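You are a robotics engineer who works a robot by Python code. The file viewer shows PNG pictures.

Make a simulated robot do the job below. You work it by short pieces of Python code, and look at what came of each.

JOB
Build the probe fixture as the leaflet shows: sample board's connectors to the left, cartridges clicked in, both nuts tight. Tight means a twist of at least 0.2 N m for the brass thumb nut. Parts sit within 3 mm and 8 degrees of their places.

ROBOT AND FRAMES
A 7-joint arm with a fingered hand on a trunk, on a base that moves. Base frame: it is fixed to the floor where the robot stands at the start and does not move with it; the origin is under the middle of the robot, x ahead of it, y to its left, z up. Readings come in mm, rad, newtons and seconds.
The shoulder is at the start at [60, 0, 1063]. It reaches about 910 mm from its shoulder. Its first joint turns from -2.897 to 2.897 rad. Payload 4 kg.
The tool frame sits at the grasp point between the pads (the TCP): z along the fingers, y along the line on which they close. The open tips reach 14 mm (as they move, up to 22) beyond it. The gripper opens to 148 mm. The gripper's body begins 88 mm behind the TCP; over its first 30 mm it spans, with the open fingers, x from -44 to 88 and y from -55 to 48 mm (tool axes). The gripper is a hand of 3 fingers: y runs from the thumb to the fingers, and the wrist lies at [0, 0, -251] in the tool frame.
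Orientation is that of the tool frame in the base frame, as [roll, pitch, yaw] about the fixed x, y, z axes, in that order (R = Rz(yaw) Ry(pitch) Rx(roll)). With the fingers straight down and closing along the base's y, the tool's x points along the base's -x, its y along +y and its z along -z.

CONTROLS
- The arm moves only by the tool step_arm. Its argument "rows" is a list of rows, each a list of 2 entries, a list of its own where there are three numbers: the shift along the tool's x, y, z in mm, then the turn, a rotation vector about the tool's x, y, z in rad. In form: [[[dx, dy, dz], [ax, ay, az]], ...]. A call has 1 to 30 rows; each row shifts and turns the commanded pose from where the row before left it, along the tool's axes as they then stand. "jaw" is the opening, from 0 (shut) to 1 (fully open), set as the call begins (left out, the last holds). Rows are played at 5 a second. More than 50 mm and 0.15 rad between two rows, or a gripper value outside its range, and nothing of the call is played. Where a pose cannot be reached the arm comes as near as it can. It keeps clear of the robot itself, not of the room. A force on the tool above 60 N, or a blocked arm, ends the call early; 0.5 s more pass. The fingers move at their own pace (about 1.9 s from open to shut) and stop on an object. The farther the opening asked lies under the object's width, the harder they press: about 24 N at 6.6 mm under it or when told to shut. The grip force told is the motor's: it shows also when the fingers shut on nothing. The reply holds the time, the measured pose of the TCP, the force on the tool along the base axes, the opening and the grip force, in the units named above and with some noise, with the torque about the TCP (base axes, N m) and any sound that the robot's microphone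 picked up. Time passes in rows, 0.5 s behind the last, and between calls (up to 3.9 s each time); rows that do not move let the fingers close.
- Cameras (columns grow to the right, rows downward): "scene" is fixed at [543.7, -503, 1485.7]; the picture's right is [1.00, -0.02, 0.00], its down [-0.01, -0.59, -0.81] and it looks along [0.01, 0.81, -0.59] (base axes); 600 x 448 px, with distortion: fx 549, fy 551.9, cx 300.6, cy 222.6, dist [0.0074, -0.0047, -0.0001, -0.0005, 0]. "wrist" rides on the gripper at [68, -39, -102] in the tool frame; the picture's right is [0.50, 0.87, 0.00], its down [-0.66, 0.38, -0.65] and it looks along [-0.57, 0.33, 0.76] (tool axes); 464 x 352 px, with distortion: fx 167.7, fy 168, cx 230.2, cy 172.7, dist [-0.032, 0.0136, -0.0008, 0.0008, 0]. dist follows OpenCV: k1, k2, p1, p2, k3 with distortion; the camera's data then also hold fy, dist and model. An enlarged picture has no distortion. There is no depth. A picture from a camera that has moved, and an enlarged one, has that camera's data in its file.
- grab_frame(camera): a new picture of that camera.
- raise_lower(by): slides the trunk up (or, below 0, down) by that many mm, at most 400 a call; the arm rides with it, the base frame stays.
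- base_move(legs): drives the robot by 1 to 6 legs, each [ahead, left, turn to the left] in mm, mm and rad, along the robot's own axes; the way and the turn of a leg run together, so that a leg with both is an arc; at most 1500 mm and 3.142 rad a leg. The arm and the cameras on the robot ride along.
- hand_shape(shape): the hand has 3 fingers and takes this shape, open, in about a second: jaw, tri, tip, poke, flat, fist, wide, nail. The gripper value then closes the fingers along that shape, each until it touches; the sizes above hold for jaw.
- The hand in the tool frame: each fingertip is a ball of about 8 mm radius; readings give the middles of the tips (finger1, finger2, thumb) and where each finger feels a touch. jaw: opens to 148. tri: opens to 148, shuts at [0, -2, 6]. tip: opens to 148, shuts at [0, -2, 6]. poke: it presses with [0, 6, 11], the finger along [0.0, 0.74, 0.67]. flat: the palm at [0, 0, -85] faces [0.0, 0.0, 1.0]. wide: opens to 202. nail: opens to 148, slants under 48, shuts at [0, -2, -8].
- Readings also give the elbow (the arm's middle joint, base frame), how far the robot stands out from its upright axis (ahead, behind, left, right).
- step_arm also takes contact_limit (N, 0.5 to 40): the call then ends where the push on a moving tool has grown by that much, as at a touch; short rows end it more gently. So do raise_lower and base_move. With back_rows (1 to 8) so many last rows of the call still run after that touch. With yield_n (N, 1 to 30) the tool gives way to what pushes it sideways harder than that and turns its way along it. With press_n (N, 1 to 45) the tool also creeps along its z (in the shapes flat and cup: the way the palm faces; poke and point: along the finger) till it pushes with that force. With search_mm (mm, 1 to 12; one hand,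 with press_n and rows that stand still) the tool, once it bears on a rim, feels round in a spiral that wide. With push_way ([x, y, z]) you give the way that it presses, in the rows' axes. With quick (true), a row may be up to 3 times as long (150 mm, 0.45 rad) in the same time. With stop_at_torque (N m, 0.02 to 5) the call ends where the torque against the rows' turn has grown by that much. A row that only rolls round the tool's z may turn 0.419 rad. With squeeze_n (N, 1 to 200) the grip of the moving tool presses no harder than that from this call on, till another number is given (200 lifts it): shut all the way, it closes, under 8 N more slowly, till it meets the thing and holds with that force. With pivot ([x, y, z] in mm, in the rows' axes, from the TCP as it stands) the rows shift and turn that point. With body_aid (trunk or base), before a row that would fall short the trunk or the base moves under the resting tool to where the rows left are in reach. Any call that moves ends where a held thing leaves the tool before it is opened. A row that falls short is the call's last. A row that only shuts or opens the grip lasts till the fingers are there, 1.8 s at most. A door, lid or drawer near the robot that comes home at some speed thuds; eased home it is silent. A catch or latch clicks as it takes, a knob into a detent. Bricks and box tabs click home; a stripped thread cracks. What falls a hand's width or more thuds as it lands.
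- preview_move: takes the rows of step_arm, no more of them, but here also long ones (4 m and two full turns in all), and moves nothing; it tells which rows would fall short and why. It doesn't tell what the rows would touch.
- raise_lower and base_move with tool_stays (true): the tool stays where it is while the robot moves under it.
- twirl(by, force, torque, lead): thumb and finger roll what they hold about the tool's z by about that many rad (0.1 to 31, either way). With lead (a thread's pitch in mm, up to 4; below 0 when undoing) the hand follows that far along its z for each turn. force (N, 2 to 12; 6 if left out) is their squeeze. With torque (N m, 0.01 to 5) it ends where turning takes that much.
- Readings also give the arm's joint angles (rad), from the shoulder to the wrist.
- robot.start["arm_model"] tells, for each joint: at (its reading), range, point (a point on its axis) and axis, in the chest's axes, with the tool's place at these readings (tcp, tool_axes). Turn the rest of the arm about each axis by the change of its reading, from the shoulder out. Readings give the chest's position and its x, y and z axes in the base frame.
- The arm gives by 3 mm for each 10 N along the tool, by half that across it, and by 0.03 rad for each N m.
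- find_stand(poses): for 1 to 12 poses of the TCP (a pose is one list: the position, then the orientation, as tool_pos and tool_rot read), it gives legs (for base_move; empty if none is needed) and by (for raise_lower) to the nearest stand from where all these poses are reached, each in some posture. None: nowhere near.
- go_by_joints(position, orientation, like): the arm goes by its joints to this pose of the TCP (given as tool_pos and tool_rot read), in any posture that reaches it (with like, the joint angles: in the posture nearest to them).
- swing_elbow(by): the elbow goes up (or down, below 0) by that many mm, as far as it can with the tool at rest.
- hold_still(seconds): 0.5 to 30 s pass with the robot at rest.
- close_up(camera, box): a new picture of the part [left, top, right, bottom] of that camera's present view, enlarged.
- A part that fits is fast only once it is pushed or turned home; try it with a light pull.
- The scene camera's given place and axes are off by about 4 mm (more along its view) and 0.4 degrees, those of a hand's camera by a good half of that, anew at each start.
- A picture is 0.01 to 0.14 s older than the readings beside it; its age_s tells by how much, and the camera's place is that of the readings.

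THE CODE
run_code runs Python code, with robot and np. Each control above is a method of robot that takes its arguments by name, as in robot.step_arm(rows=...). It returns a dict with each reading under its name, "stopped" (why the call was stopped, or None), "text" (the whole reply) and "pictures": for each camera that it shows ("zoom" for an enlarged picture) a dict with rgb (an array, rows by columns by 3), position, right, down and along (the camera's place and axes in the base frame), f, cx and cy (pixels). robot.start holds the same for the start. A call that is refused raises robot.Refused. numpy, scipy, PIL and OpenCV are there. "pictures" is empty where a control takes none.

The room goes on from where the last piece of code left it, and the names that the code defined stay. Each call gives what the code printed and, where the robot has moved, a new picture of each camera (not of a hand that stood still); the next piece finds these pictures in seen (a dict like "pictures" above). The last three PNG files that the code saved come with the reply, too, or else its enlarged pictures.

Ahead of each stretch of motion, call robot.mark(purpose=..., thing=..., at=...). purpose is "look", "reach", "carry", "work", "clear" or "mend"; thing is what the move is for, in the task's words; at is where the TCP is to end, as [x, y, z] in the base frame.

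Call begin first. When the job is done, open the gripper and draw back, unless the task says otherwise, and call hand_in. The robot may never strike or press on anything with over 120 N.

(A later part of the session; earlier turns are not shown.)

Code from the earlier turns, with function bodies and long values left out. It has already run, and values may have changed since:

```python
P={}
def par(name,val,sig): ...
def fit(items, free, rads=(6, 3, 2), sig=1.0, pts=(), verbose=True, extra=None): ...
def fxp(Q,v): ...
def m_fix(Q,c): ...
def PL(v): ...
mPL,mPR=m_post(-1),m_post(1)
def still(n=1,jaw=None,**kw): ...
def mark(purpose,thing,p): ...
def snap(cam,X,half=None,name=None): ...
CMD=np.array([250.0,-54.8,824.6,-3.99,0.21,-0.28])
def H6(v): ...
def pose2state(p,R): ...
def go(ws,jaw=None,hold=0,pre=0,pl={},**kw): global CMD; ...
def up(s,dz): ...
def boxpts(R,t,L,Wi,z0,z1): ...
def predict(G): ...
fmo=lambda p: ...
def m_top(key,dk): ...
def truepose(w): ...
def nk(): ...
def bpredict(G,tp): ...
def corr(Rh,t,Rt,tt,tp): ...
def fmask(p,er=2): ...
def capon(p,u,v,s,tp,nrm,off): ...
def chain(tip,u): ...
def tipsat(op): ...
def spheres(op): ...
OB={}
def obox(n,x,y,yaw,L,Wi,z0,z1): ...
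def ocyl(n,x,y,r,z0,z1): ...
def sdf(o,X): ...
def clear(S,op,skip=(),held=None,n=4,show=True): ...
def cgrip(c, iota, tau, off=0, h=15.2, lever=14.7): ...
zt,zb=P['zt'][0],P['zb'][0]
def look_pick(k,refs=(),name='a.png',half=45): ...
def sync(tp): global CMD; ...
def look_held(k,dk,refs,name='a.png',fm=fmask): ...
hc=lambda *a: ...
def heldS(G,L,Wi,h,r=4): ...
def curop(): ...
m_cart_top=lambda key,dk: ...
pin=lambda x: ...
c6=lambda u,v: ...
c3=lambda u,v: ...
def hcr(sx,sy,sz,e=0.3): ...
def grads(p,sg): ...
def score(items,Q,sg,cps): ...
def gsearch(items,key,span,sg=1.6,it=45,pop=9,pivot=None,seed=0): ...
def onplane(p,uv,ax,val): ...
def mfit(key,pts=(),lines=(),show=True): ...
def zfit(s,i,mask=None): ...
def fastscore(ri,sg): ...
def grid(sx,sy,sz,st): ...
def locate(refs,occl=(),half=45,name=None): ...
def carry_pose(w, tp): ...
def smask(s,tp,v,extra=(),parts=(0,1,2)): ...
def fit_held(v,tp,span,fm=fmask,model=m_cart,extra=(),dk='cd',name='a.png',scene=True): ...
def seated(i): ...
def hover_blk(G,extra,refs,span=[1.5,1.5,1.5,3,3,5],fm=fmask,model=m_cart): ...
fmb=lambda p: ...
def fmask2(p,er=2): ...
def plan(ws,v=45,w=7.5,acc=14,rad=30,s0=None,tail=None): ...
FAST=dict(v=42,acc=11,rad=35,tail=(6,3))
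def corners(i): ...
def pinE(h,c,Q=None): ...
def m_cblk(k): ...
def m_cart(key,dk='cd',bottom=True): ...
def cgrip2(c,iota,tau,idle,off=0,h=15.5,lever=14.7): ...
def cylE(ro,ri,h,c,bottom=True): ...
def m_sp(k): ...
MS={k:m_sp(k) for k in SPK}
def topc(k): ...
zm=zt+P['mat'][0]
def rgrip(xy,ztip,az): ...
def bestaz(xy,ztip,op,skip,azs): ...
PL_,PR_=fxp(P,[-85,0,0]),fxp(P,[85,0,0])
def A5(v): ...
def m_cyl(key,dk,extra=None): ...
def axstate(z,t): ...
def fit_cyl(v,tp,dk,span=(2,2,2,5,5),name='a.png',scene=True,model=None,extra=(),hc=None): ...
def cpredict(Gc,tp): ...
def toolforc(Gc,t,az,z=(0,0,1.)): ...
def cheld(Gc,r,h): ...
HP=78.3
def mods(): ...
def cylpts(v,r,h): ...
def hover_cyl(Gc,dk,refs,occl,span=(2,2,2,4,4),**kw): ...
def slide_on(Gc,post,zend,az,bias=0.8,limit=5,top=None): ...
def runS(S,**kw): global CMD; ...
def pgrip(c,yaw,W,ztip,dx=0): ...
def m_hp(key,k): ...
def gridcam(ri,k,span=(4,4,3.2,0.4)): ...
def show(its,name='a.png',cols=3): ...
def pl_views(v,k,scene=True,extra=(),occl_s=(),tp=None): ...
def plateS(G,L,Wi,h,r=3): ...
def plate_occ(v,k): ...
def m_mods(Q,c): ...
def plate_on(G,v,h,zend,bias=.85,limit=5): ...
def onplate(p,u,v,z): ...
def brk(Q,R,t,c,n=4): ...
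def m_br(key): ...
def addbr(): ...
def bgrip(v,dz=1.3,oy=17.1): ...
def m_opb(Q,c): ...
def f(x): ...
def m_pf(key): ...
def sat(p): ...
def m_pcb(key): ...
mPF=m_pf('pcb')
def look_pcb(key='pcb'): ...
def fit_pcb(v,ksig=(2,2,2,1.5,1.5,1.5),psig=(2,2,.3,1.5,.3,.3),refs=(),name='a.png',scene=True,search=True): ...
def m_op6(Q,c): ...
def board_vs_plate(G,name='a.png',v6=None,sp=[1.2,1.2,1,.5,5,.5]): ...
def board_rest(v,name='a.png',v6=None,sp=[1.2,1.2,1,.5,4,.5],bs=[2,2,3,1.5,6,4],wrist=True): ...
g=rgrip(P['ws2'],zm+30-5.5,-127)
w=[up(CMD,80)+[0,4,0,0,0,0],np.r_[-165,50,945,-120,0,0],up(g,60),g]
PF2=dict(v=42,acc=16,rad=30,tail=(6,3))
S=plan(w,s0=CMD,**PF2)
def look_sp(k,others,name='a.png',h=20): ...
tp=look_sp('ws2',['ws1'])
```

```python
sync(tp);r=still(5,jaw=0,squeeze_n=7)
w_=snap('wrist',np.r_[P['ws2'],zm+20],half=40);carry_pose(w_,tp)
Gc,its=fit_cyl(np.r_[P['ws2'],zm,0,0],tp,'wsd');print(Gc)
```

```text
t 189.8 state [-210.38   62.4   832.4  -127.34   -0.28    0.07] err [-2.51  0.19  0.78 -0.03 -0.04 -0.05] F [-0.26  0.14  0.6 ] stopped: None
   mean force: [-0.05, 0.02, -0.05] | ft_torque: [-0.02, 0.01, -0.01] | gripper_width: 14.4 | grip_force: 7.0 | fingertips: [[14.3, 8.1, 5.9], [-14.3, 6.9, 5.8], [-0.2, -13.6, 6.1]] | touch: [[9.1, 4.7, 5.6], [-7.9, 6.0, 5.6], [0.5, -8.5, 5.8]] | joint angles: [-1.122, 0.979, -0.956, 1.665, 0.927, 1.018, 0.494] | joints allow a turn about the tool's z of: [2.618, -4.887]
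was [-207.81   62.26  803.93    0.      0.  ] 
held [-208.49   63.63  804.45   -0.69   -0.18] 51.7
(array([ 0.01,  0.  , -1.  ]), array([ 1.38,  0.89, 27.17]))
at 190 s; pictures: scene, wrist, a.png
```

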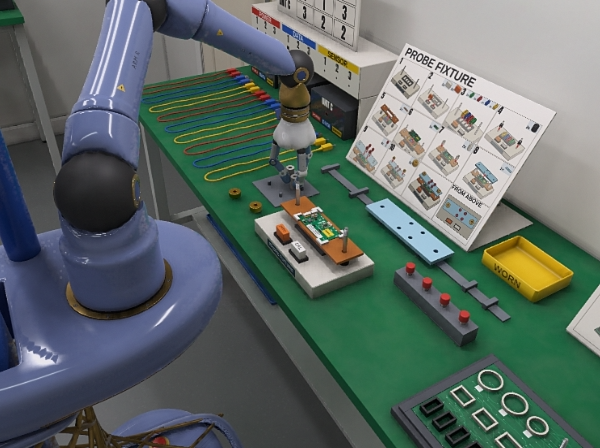

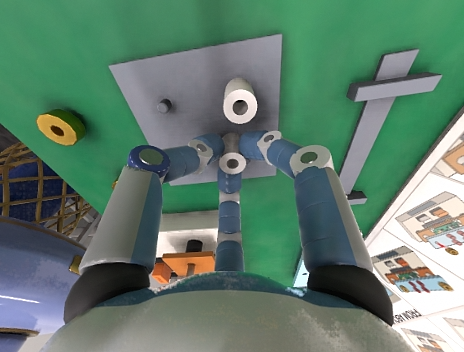

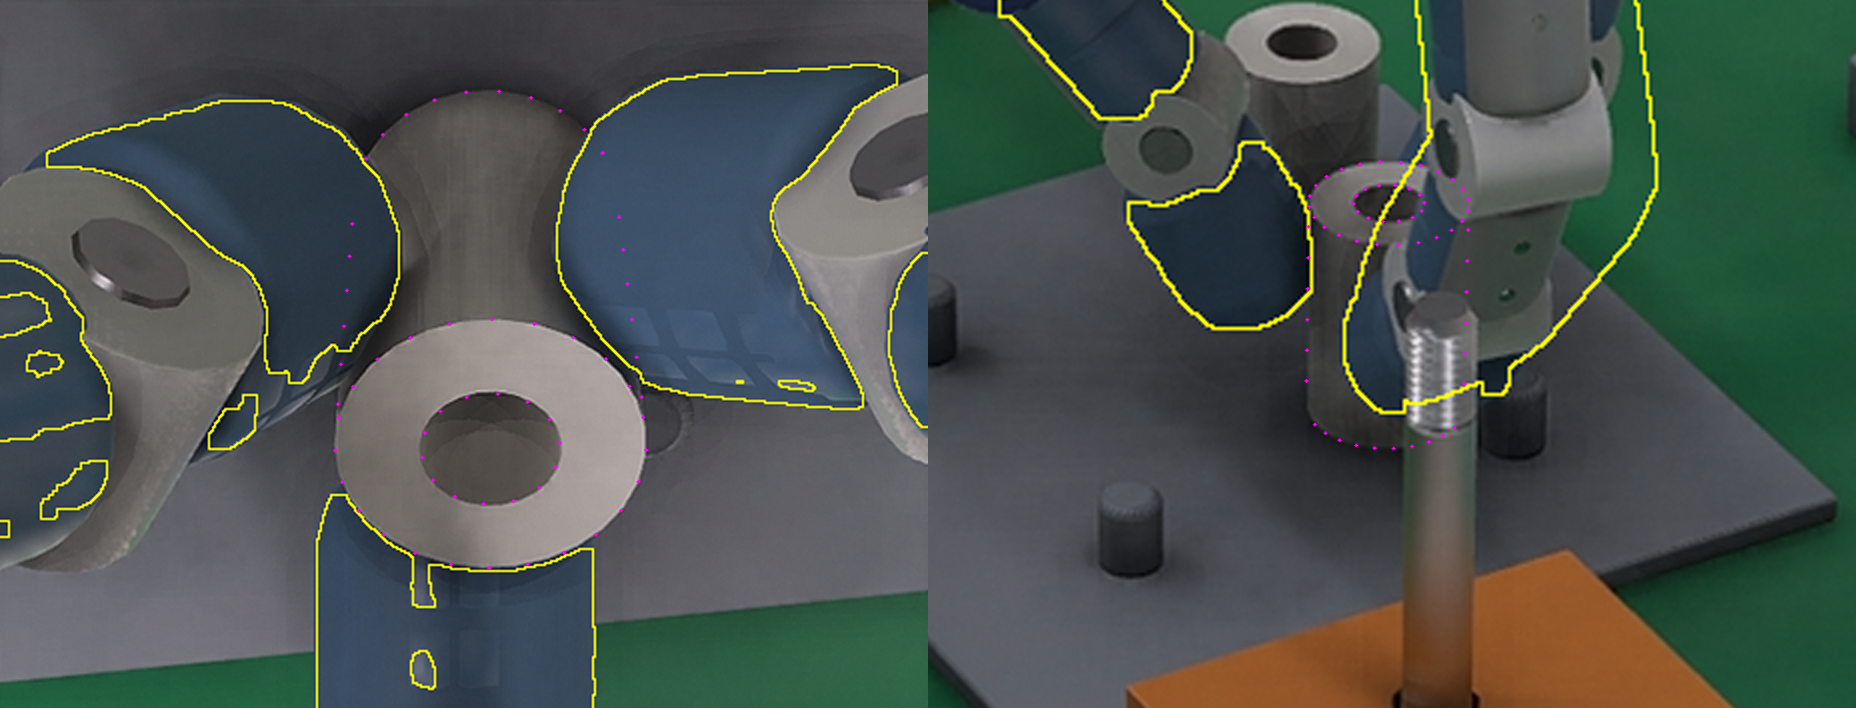

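```python
del OB['ws2']
hv=toolforc(Gc,PR_+[0,0,HP+6],-120)
w=[up(CMD,70),np.r_[-110,48,945,hv[3:]],np.r_[hv[0]-30,10,958,hv[3:]],up(hv,14),hv]
S=plan(w,s0=CMD,**FAST);print(S.round(0)[:,:3].T);c=clear(S[2:],16,held=cheld(Gc,10,30))
mark('carry','white spacer',PR_+[0,0,53])
r=go(w,pl=FAST)
Rop,top_=PL(P['op'])
RREF=[(top_+Rop@[45,0,0],m_opb),(top_+Rop@[85,0,0],m_opb),(PR_+[0,0,55],mPR),(P['pcb'][:3]+[20,0,0],mPF),(fxp(P,[30,-64,10]),m_fix)]
def pcbocc(): return [boxpts(*H6(P['pcb']),86,41,-2,2)]
Gc,tp,its=hover_cyl(Gc,'wsd',RREF,mods()[:2])
print('foot vs post',P['c'][:3]-PR_)
```

```text
[[-208. -208. -208. -207. -187. -150. -112.  -72.  -32.    7.   44.   71.   86.   89.   89.   89.]
 [  62.   62.   62.   62.   59.   54.   48.   40.   31.   22.   13.    6.    1.    0.    0.    0.]
 [ 832.  837.  853.  880.  910.  927.  941.  948.  951.  954.  957.  957.  954.  948.  945.  942.]]
  clearance [(6.1, 'postR', 'held', np.float64(13.0)), (14.6, 'peg2', 'held', np.float64(0.0)), (20.3, 'ws1', 'f0.2', np.float64(0.0)), (22.3, 'mat', 'held', np.float64(0.0))]
t 193.3 state [  87.96    0.52  943.8  -120.01    0.63    0.1 ] err [-0.78  0.37  1.65 -0.01  0.22 -0.26] F [-0.66  0.25  0.2 ] stopped: None
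   ft_torque: [0.01, -0.01, 0.03] | gripper_width: 14.4 | grip_force: 6.8 | fingertips: [[14.3, 8.1, 5.9], [-12.8, 8.0, 5.8], [-0.1, -12.6, 5.6]] | touch: [[9.2, 5.9, 6.2], [-8.5, 5.8, 5.8], [1.2, -7.8, 6.7]] | joint angles: [-0.822, 0.517, -1.22, 2.066, 0.606, 0.969, -0.195] | joints allow a turn about the tool's z of: [3.665, -3.316]
true tool [  90.29   -1.13  944.59 -119.97    0.4    -0.  ] err [ 1.55 -1.28  2.44  0.03 -0.01 -0.37]
was [ 89.54   0.52 917.44  -0.01  -0.37] 
held [ 89.52   0.85 917.45  -0.22  -0.29] 71.8
foot vs post [ 1.71 -0.95 86.75]
at 193 s; pictures: scene, wrist, b.png, a.png
```

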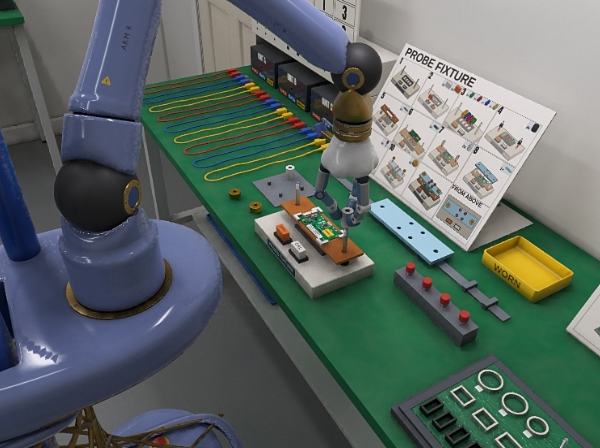

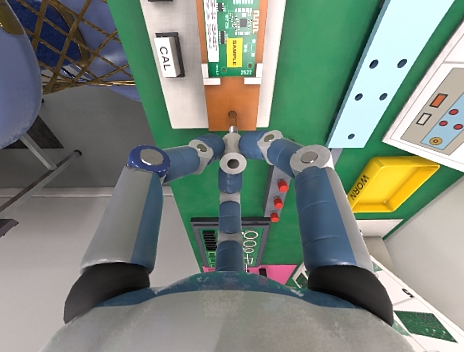

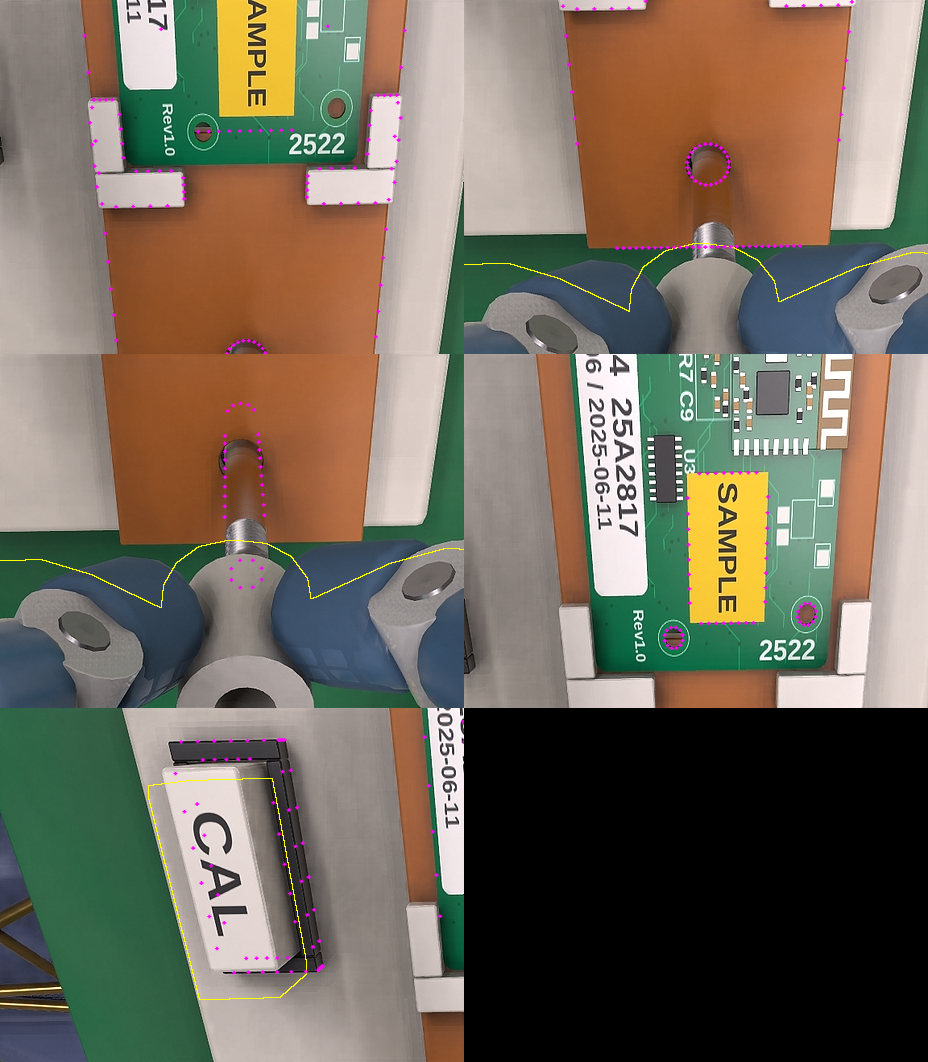

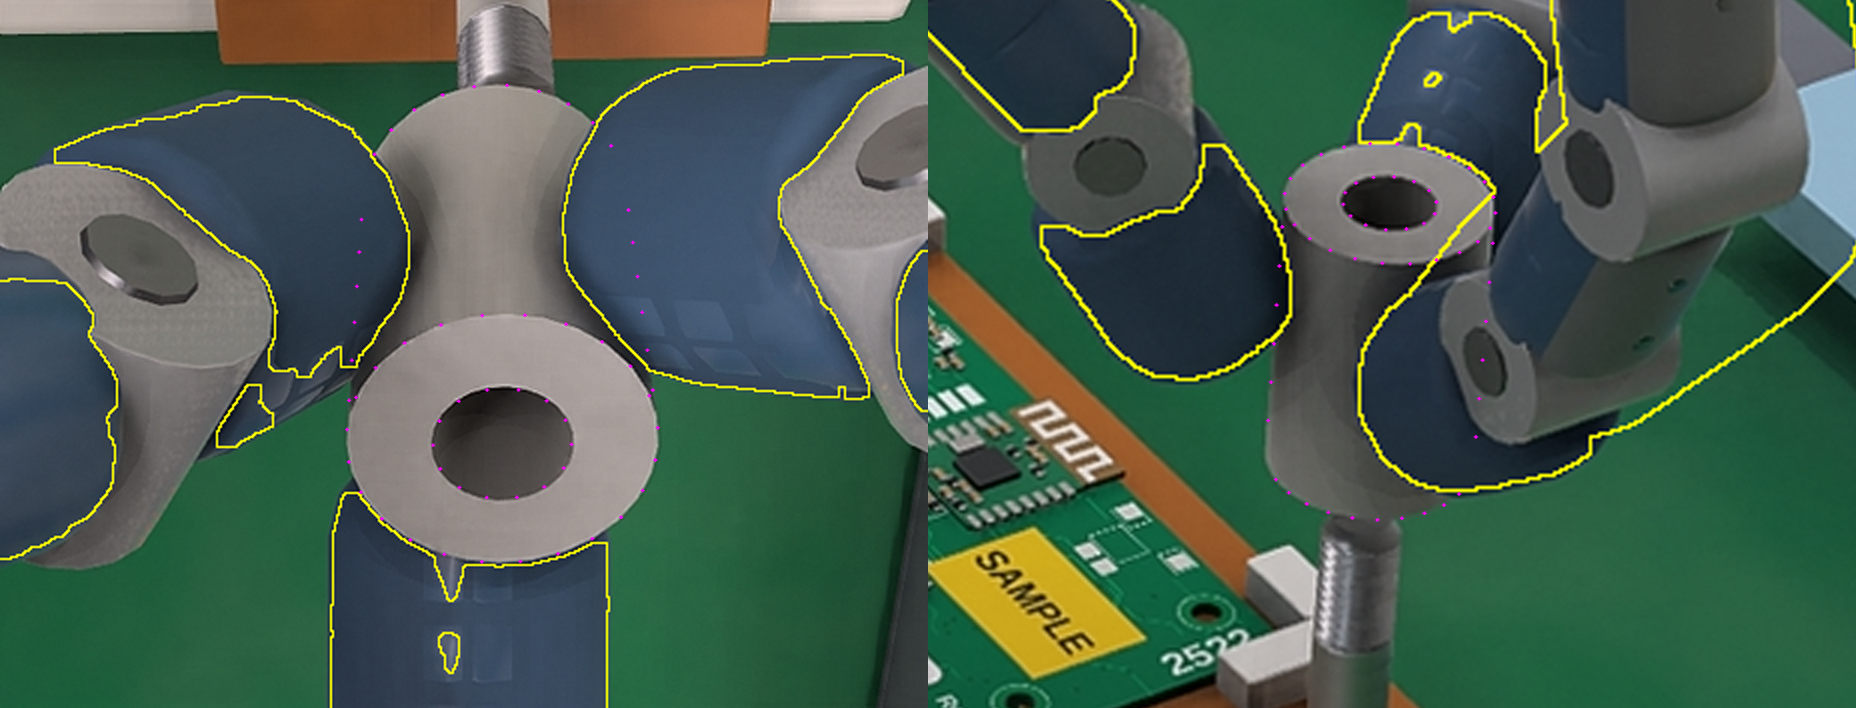

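```python
r=slide_on(Gc,PR_,856.35+0.8,-120,bias=0.85)
s=snap('scene',PR_+[0,0,45],half=45,name='a.png')
```

```text
step [-1.32  0.71 -6.96 -0.03  0.22  0.29]
CMD reset
t 195.9 state [  86.08    1.67  920.6  -120.01    0.71    0.58] err [0. 0. 0. 0. 0. 0.] F [ 0.67 -0.02  0.  ] stopped: stopped in row 10: the force on the tool changed by as much as was asked; the commanded pose now lies on the row's line, as far along as the tool got
   ft_torque: [-0.01, 0.0, 0.02] | gripper_width: 14.6 | grip_force: 6.7 | fingertips: [[14.3, 8.1, 5.9], [-12.8, 8.0, 5.8], [-0.1, -12.6, 5.6]] | touch: [[9.2, 5.3, 4.7], [-7.8, 6.0, 6.0], [0.9, -7.5, 5.5]] | joint angles: [-0.764, 0.548, -1.147, 2.091, 0.661, 0.913, -0.236] | joints allow a turn about the tool's z of: [3.665, -3.316] | stopped in row 10: the force on the tool changed by as much as was asked; the commanded pose now lies on the row's line, as far along as the tool got
at 196 s; pictures: scene, wrist, a.png
```

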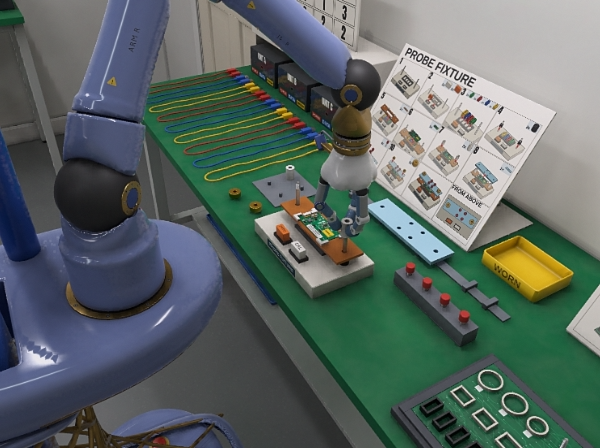

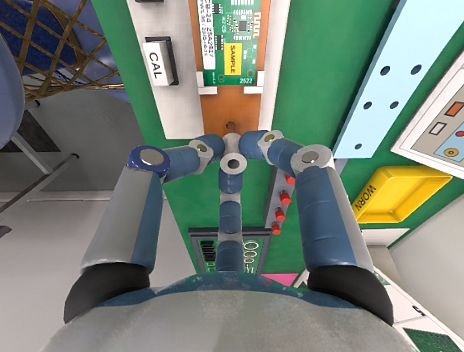

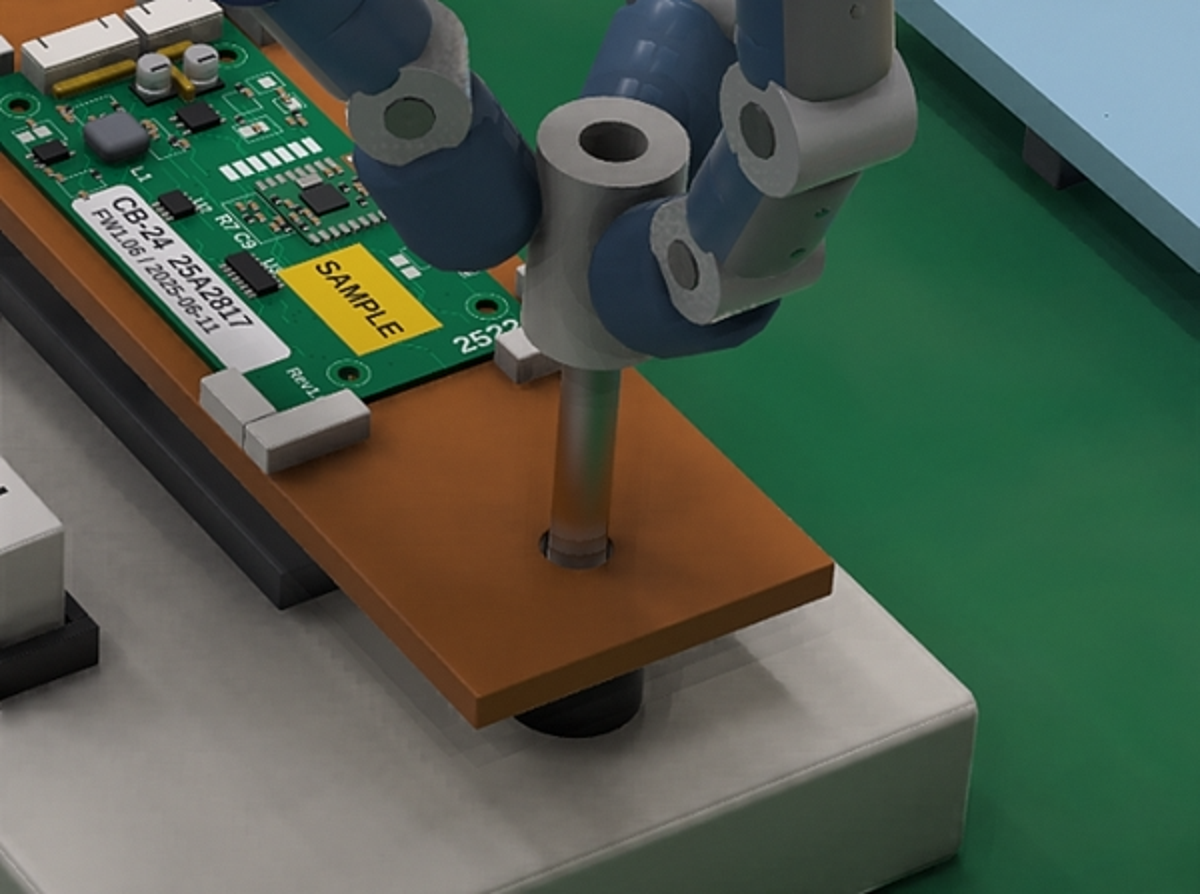

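```python
CMD=CMD+[2.5,-1.5,.8,0,0,0]
Gc,tp,its=hover_cyl(Gc,'wsd',RREF,mods()[:2])
print('foot vs post',P['c'][:3]-PR_)
def slide_rest(Gc,post,zend,az,limit=7):
    v=P['c'];e=CMD.copy();e[2]+=zend-v[2]
    g=toolforc(Gc,np.r_[post[:2],zend],az);e[:2]+=0.6*(g[:2]-e[:2]);print('step',e-CMD)
    return runS(np.linspace(CMD,e,int(np.ceil((CMD[2]-e[2])/4.9))+1),contact_limit=limit)
if np.linalg.norm((P['c'][:3]-PR_)[:2])<1.2:
    r=slide_rest(Gc,PR_,856.35+0.8,-120)
    s=snap('scene',PR_+[0,0,45],half=45,name='c.png')
```

```text
true tool [  88.32    0.51  920.26 -119.95    0.56    0.47] err [-0.25  0.34 -1.14  0.06 -0.15 -0.12]
was [ 87.33   2.57 893.12  -0.06   0.18] 
held [ 87.29   2.36 893.53  -0.86   0.25] 71.1
foot vs post [-0.53  0.55 62.83]
step [  0.25  -0.57 -36.38   0.     0.     0.  ]
t 197.8 state [  85.11    0.94  884.8  -120.01    0.71    0.58] err [-3.46  1.01  0.92 -0.06  0.15  0.12] F [-0.18  0.1   0.1 ] stopped: None
   ft_torque: [0.03, -0.03, 0.02] | gripper_width: 14.6 | grip_force: 6.8 | fingertips: [[14.3, 8.1, 5.9], [-14.0, 7.3, 6.2], [-0.1, -12.6, 5.6]] | touch: [[8.7, 6.1, 6.5], [-8.6, 6.2, 6.2], [0.9, -8.2, 6.2]] | joint angles: [-0.686, 0.602, -1.047, 2.122, 0.745, 0.833, -0.298] | joints allow a turn about the tool's z of: [3.665, -4.363]
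at 198 s; pictures: scene, wrist, b.png, a.png, c.png
```

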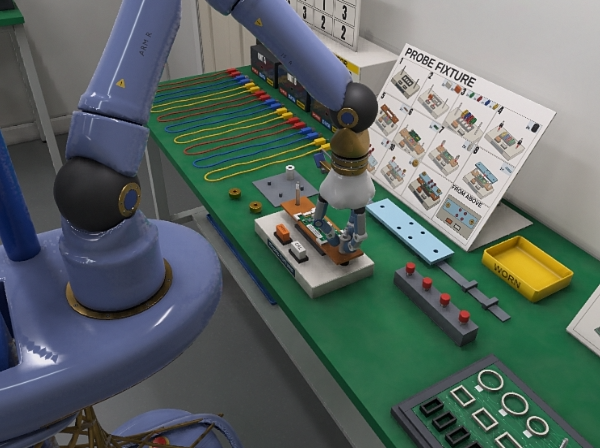

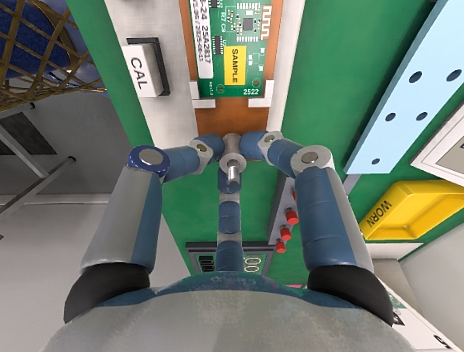

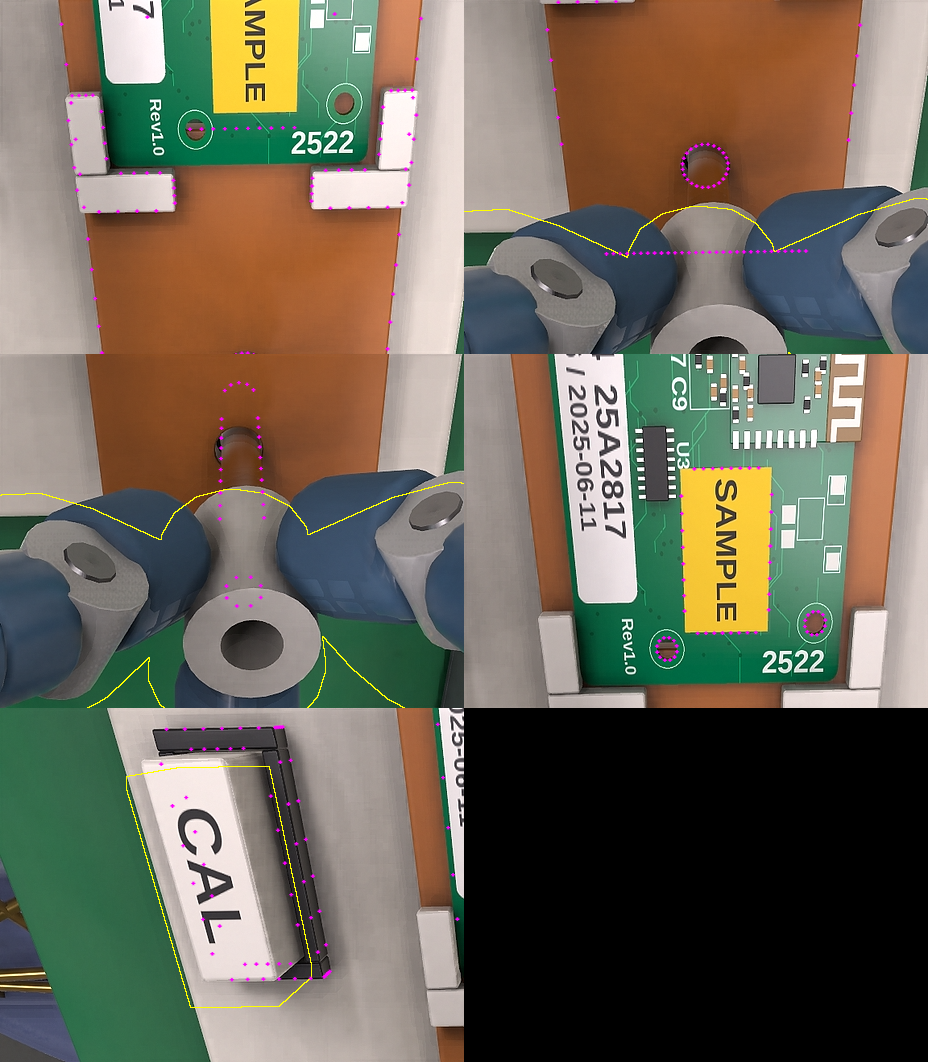

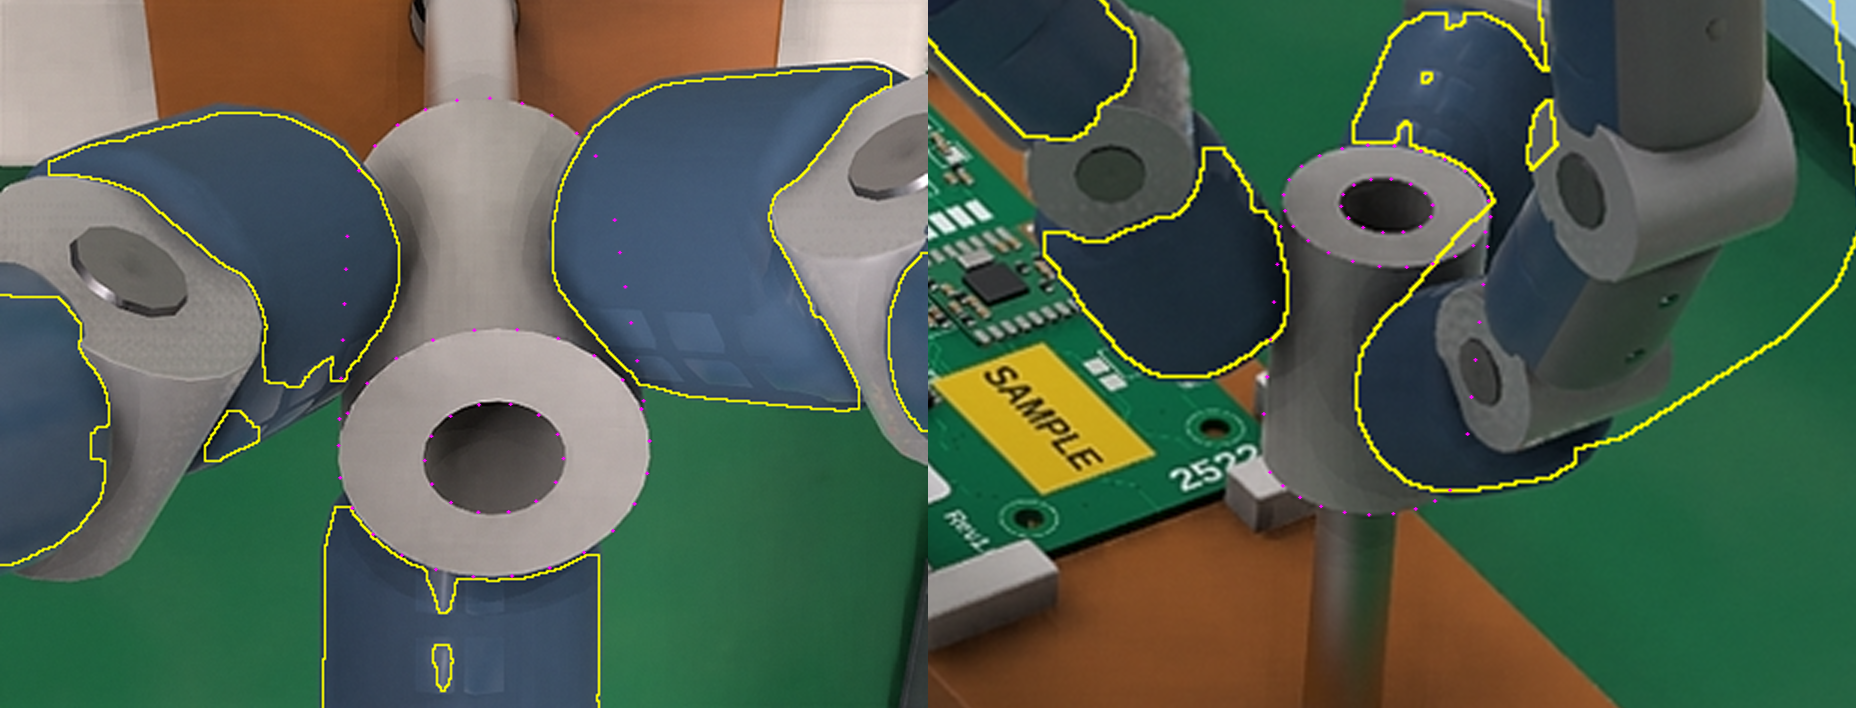

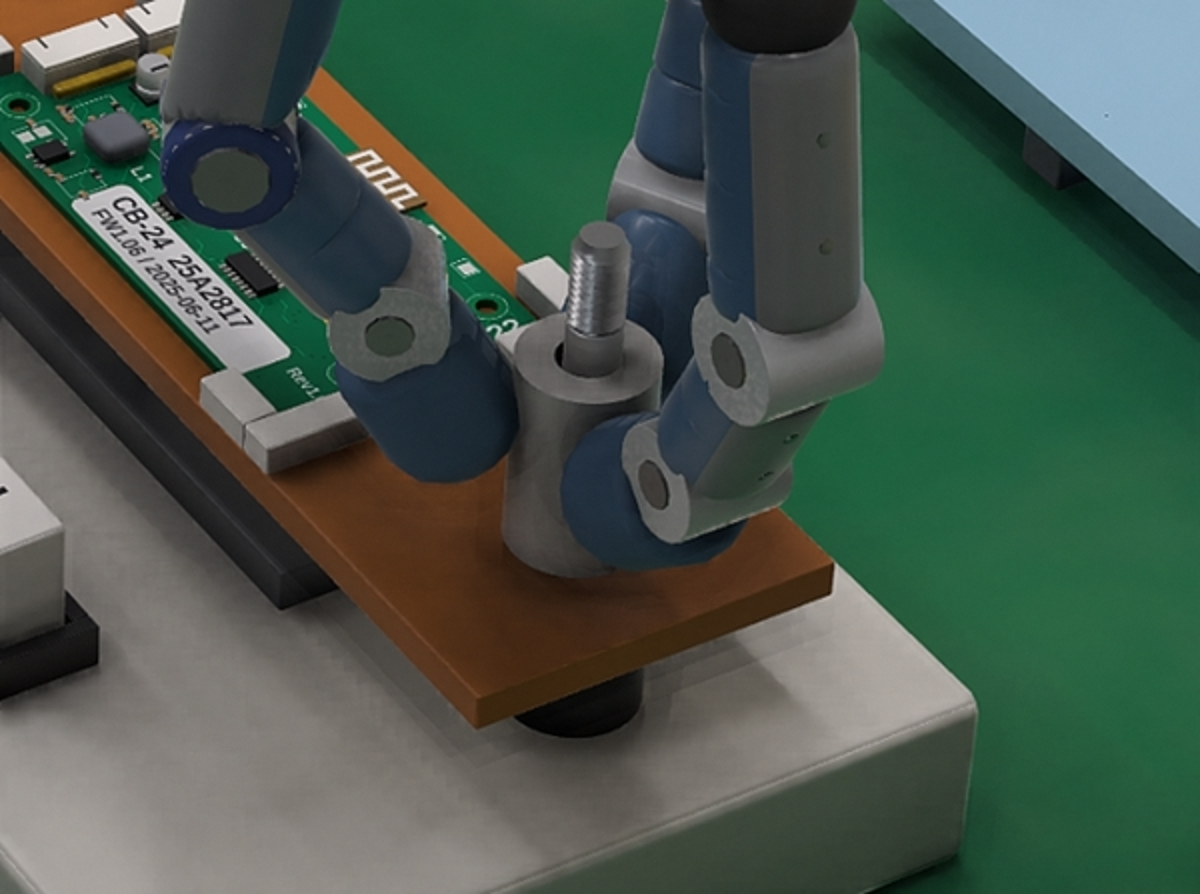

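```python
ocyl('wR',*PR_[:2],10,856.35,886.35)
g=rgrip(P['ws1'],zm+30-6,-60)
w=[up(CMD,58),np.r_[-90,45,945,-88,0,0],up(g,75),g]
S=plan(w,s0=CMD,**FAST);print(S.round(0)[:,:4].T);c=clear(S[2:],38,skip=('ws1',))
if c[0][0]>6:
    mark('clear','white spacer',up(CMD,58)[:3]);still(1,jaw=38)
    mark('reach','white spacer',g[:3]);r=go(w,pl=FAST)
    ri=locate([(np.r_[P['ws1'],zm+20],MS['ws1']),(np.r_[P['n1'],zt+14],MS['n1']),(np.r_[P['n2'],zt+14],MS['n2'])][:1],name='a.png');tp=truepose(ri[0][0])
    print('true tool',pose2state(*tp),'err',pose2state(*tp)-CMD)
```

```text
[[  89.   89.   89.   84.   52.   13.  -27.  -66. -105. -144. -183. -222. -247. -249. -249. -249. -249. -249.]
 [  -0.   -0.   -0.    1.    9.   19.   29.   39.   48.   55.   62.   69.   73.   73.   73.   73.   73.   73.]
 [ 884.  889.  905.  931.  943.  943.  944.  944.  941.  933.  924.  914.  889.  862.  846.  839.  836.  834.]
 [-120. -120. -120. -119. -113. -106.  -99.  -92.  -85.  -78.  -72.  -65.  -60.  -60.  -60.  -60.  -60.  -60.]]
  clearance [(12.3, 'wR', 'f0.2', np.float64(0.0)), (13.1, 'postR', 'f0.2', np.float64(0.0)), (16.0, 'mat', 'f0.2', np.float64(15.0)), (19.0, 'bench', 'f0.2', np.float64(15.0))]
t 199.2 state [  85.16    1.03  885.3  -120.01    0.74    0.63] err [-3.41  1.09  1.42 -0.06  0.18  0.17] F [ 0.18 -0.1   0.  ] stopped: None
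   mean force: [0.03, 0.07, -0.07] | ft_torque: [-0.03, -0.01, 0.02] | gripper_width: 38.1 | grip_force: 0.0 | fingertips: [[22.8, 12.3, 6.0], [-22.9, 12.4, 5.9], [-0.4, -27.6, 5.6]] | joint angles: [-0.686, 0.6, -1.047, 2.122, 0.745, 0.833, -0.298] | joints allow a turn about the tool's z of: [3.665, -4.363]
t 202.9 state [-250.15   74.93  834.4   -60.13    0.39   -0.04] err [-1.49  1.51  0.67 -0.13  0.39 -0.04] F [-0.28 -0.3  -0.6 ] stopped: None
   ft_torque: [-0.04, 0.01, 0.03] | gripper_width: 38.2 | grip_force: 0.1 | fingertips: [[22.8, 12.3, 6.0], [-22.9, 12.4, 5.9], [-0.4, -27.6, 5.6]] | joint angles: [-1.0, 0.913, -0.7, 1.525, 0.672, 0.949, -0.428] | joints allow a turn about the tool's z of: [3.665, -3.665]
true tool [-249.61   76.11  834.62  -60.09    0.27   -0.16] err [-0.95  2.68  0.89 -0.09  0.27 -0.16]
at 203 s; pictures: scene, wrist, a.png
```

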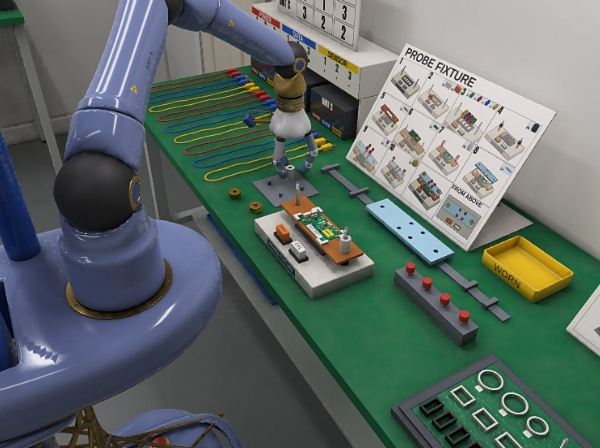

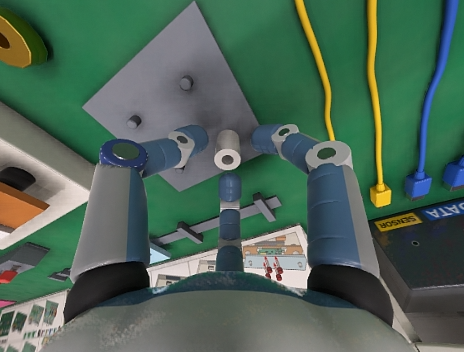

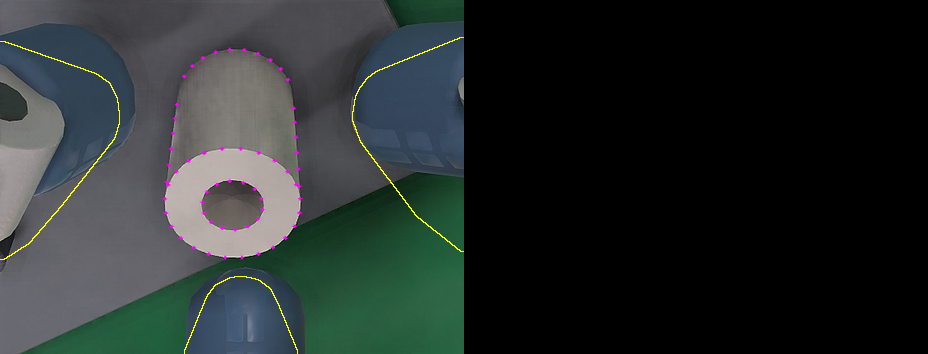

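```python
sync(tp);g2=CMD.copy();g2[:3]+=[.85,.85,1]*(g[:3]-CMD[:3])
r=go([g2],jaw=0,squeeze_n=7,hold=4,pl=dict(v=3,w=2,acc=6))
k=nk();par(k,np.zeros(6),[1.5]*6);q=snap('wrist',np.r_[P['ws1'],zm+20],half=40);ri=[(fmask(q,0),MS['ws1'])];gridcam(ri,k);fit(ri,[k],rads=(4,2.5),verbose=False)
tp=truepose(q);print(pose2state(*tp)-CMD);sync(tp)
Gc,its=fit_cyl(np.r_[P['ws1'],zm,0,0],tp,'wsd');print(Gc)
```

```text
t 204.5 state [-251.56   72.97  833.8   -60.13    0.42   -0.09] err [-2.76 -0.86  0.07 -0.04  0.15  0.07] F [ 0.52  0.74 -0.2 ] stopped: None
   mean force: [0.61, -0.11, 0.43] | ft_torque: [0.0, 0.01, -0.03] | gripper_width: 14.6 | grip_force: 4.3 | fingertips: [[13.4, 6.6, 6.0], [-13.4, 8.2, 6.2], [0.4, -16.1, 5.8]] | touch: [[8.1, 3.6, 5.3], [-9.7, 4.2, 6.0], [-1.9, -9.8, 6.2]] | joint angles: [-1.004, 0.909, -0.7, 1.534, 0.672, 0.942, -0.426] | joints allow a turn about the tool's z of: [3.665, -3.665]
[-0.83  0.89  0.48 -0.05  0.11  0.19]
was [-248.66   73.43  803.93    0.      0.  ] 
held [-248.94   73.79  804.73    2.26   -0.19] 61.9
(array([ 0.02, -0.03, -1.  ]), array([-0.05, -1.32, 29.47]))
at 205 s; pictures: scene, wrist, a.png
```

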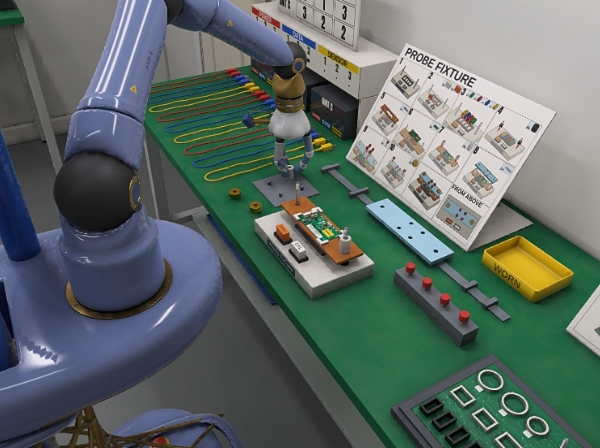

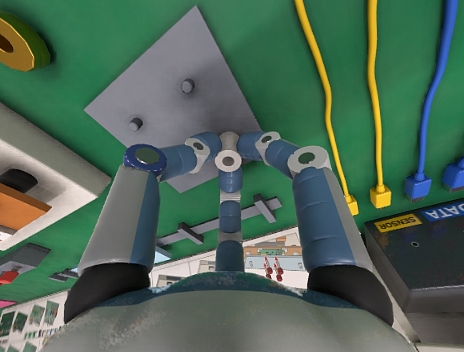

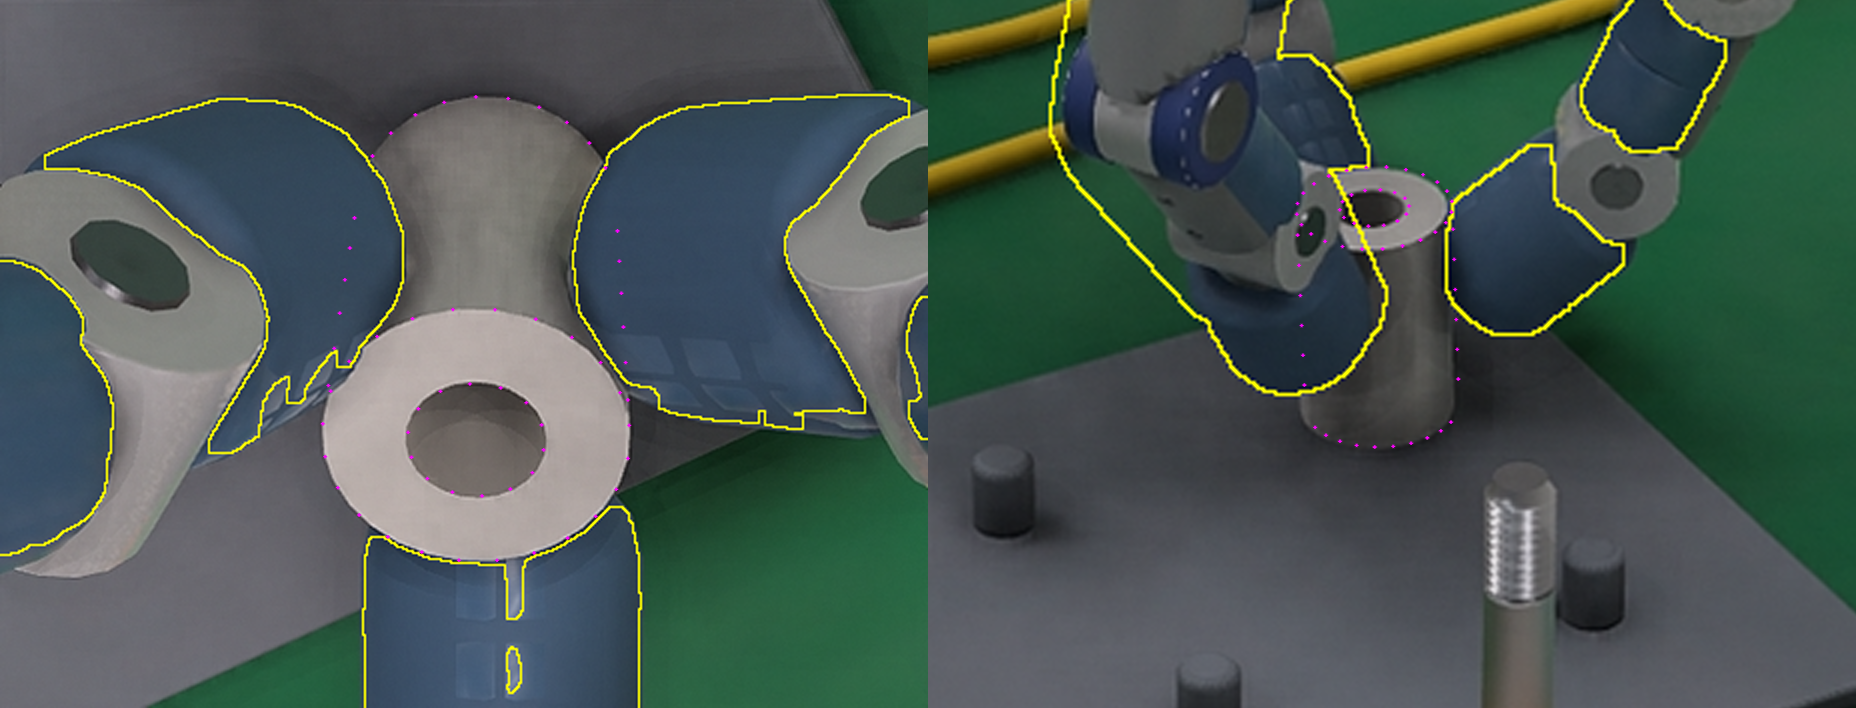

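```python
del OB['ws1'];ocyl('peg3',*P['ws1'],3.7,zm,zm+10)
hv=toolforc(Gc,PL_+[0,0,HP+6],-60)
w=[up(CMD,95),np.r_[hv[0]-35,15,962,hv[3:]],up(hv,14),hv]
PC=dict(v=42,acc=8,rad=35,tail=(6,3))
S=plan(w,s0=CMD,**PC);print(S.round(0)[:,:3].T);c=clear(S[3:],16,held=cheld(Gc,10,30))
mark('carry','white spacer',PL_+[0,0,55])
r=go(w,pl=PC,pre=1)
LREF=[(top_+Rop@[-45,0,0],m_opb),(top_+Rop@[-85,0,0],m_opb),(PL_+[0,0,55],mPL),(P['pcb'][:3]+[-10,0,0],mPF),(fxp(P,[-30,-64,10]),m_fix)]
Gc,tp,its=hover_cyl(Gc,'wsd',LREF,mods()[:2])
print('foot vs post',P['c'][:3]-PL_)
```

```text
[[-250. -250. -250. -250. -250. -239. -205. -169. -138. -113.  -95.  -84.  -83.  -83.  -83.]
 [  75.   75.   75.   75.   75.   70.   55.   38.   24.   14.    6.    2.    2.    2.    2.]
 [ 834.  838.  850.  869.  895.  926.  940.  949.  957.  960.  959.  955.  950.  947.  944.]]
  clearance [(6.0, 'postL', 'held', np.float64(11.0)), (25.4, 'peg3', 'held', np.float64(0.0)), (35.4, 'mat', 'held', np.float64(0.0)), (38.3, 'bench', 'held', np.float64(0.0))]
t 207.9 state [-84.47   1.67 943.8  -59.49  -2.01   0.08] err [-1.7  -0.35 -0.62  0.51 -0.14 -0.14] F [ 0.38 -0.55  0.4 ] stopped: None
   ft_torque: [-0.04, 0.01, 0.04] | gripper_width: 14.8 | grip_force: 4.6 | fingertips: [[11.7, 7.3, 5.8], [-14.3, 8.5, 5.7], [0.4, -16.1, 5.8]] | touch: [[7.2, 3.6, 5.9], [-8.8, 3.4, 6.3], [-1.6, -10.0, 5.5]] | joint angles: [-1.045, 0.435, -0.937, 1.993, 0.435, 0.962, -0.646] | joints allow a turn about the tool's z of: [4.189, -2.618]
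true tool [-81.63   0.72 944.17 -59.65  -2.04   0.04] err [ 1.15 -1.3  -0.25  0.35 -0.17 -0.18]
was [-80.93  -1.45 914.76  -0.16  -0.16] 
held [-80.99  -2.22 914.95  -1.75   0.42] 60.7
foot vs post [ 1.19 -2.16 84.24]
at 208 s; pictures: scene, wrist, b.png, a.png
```

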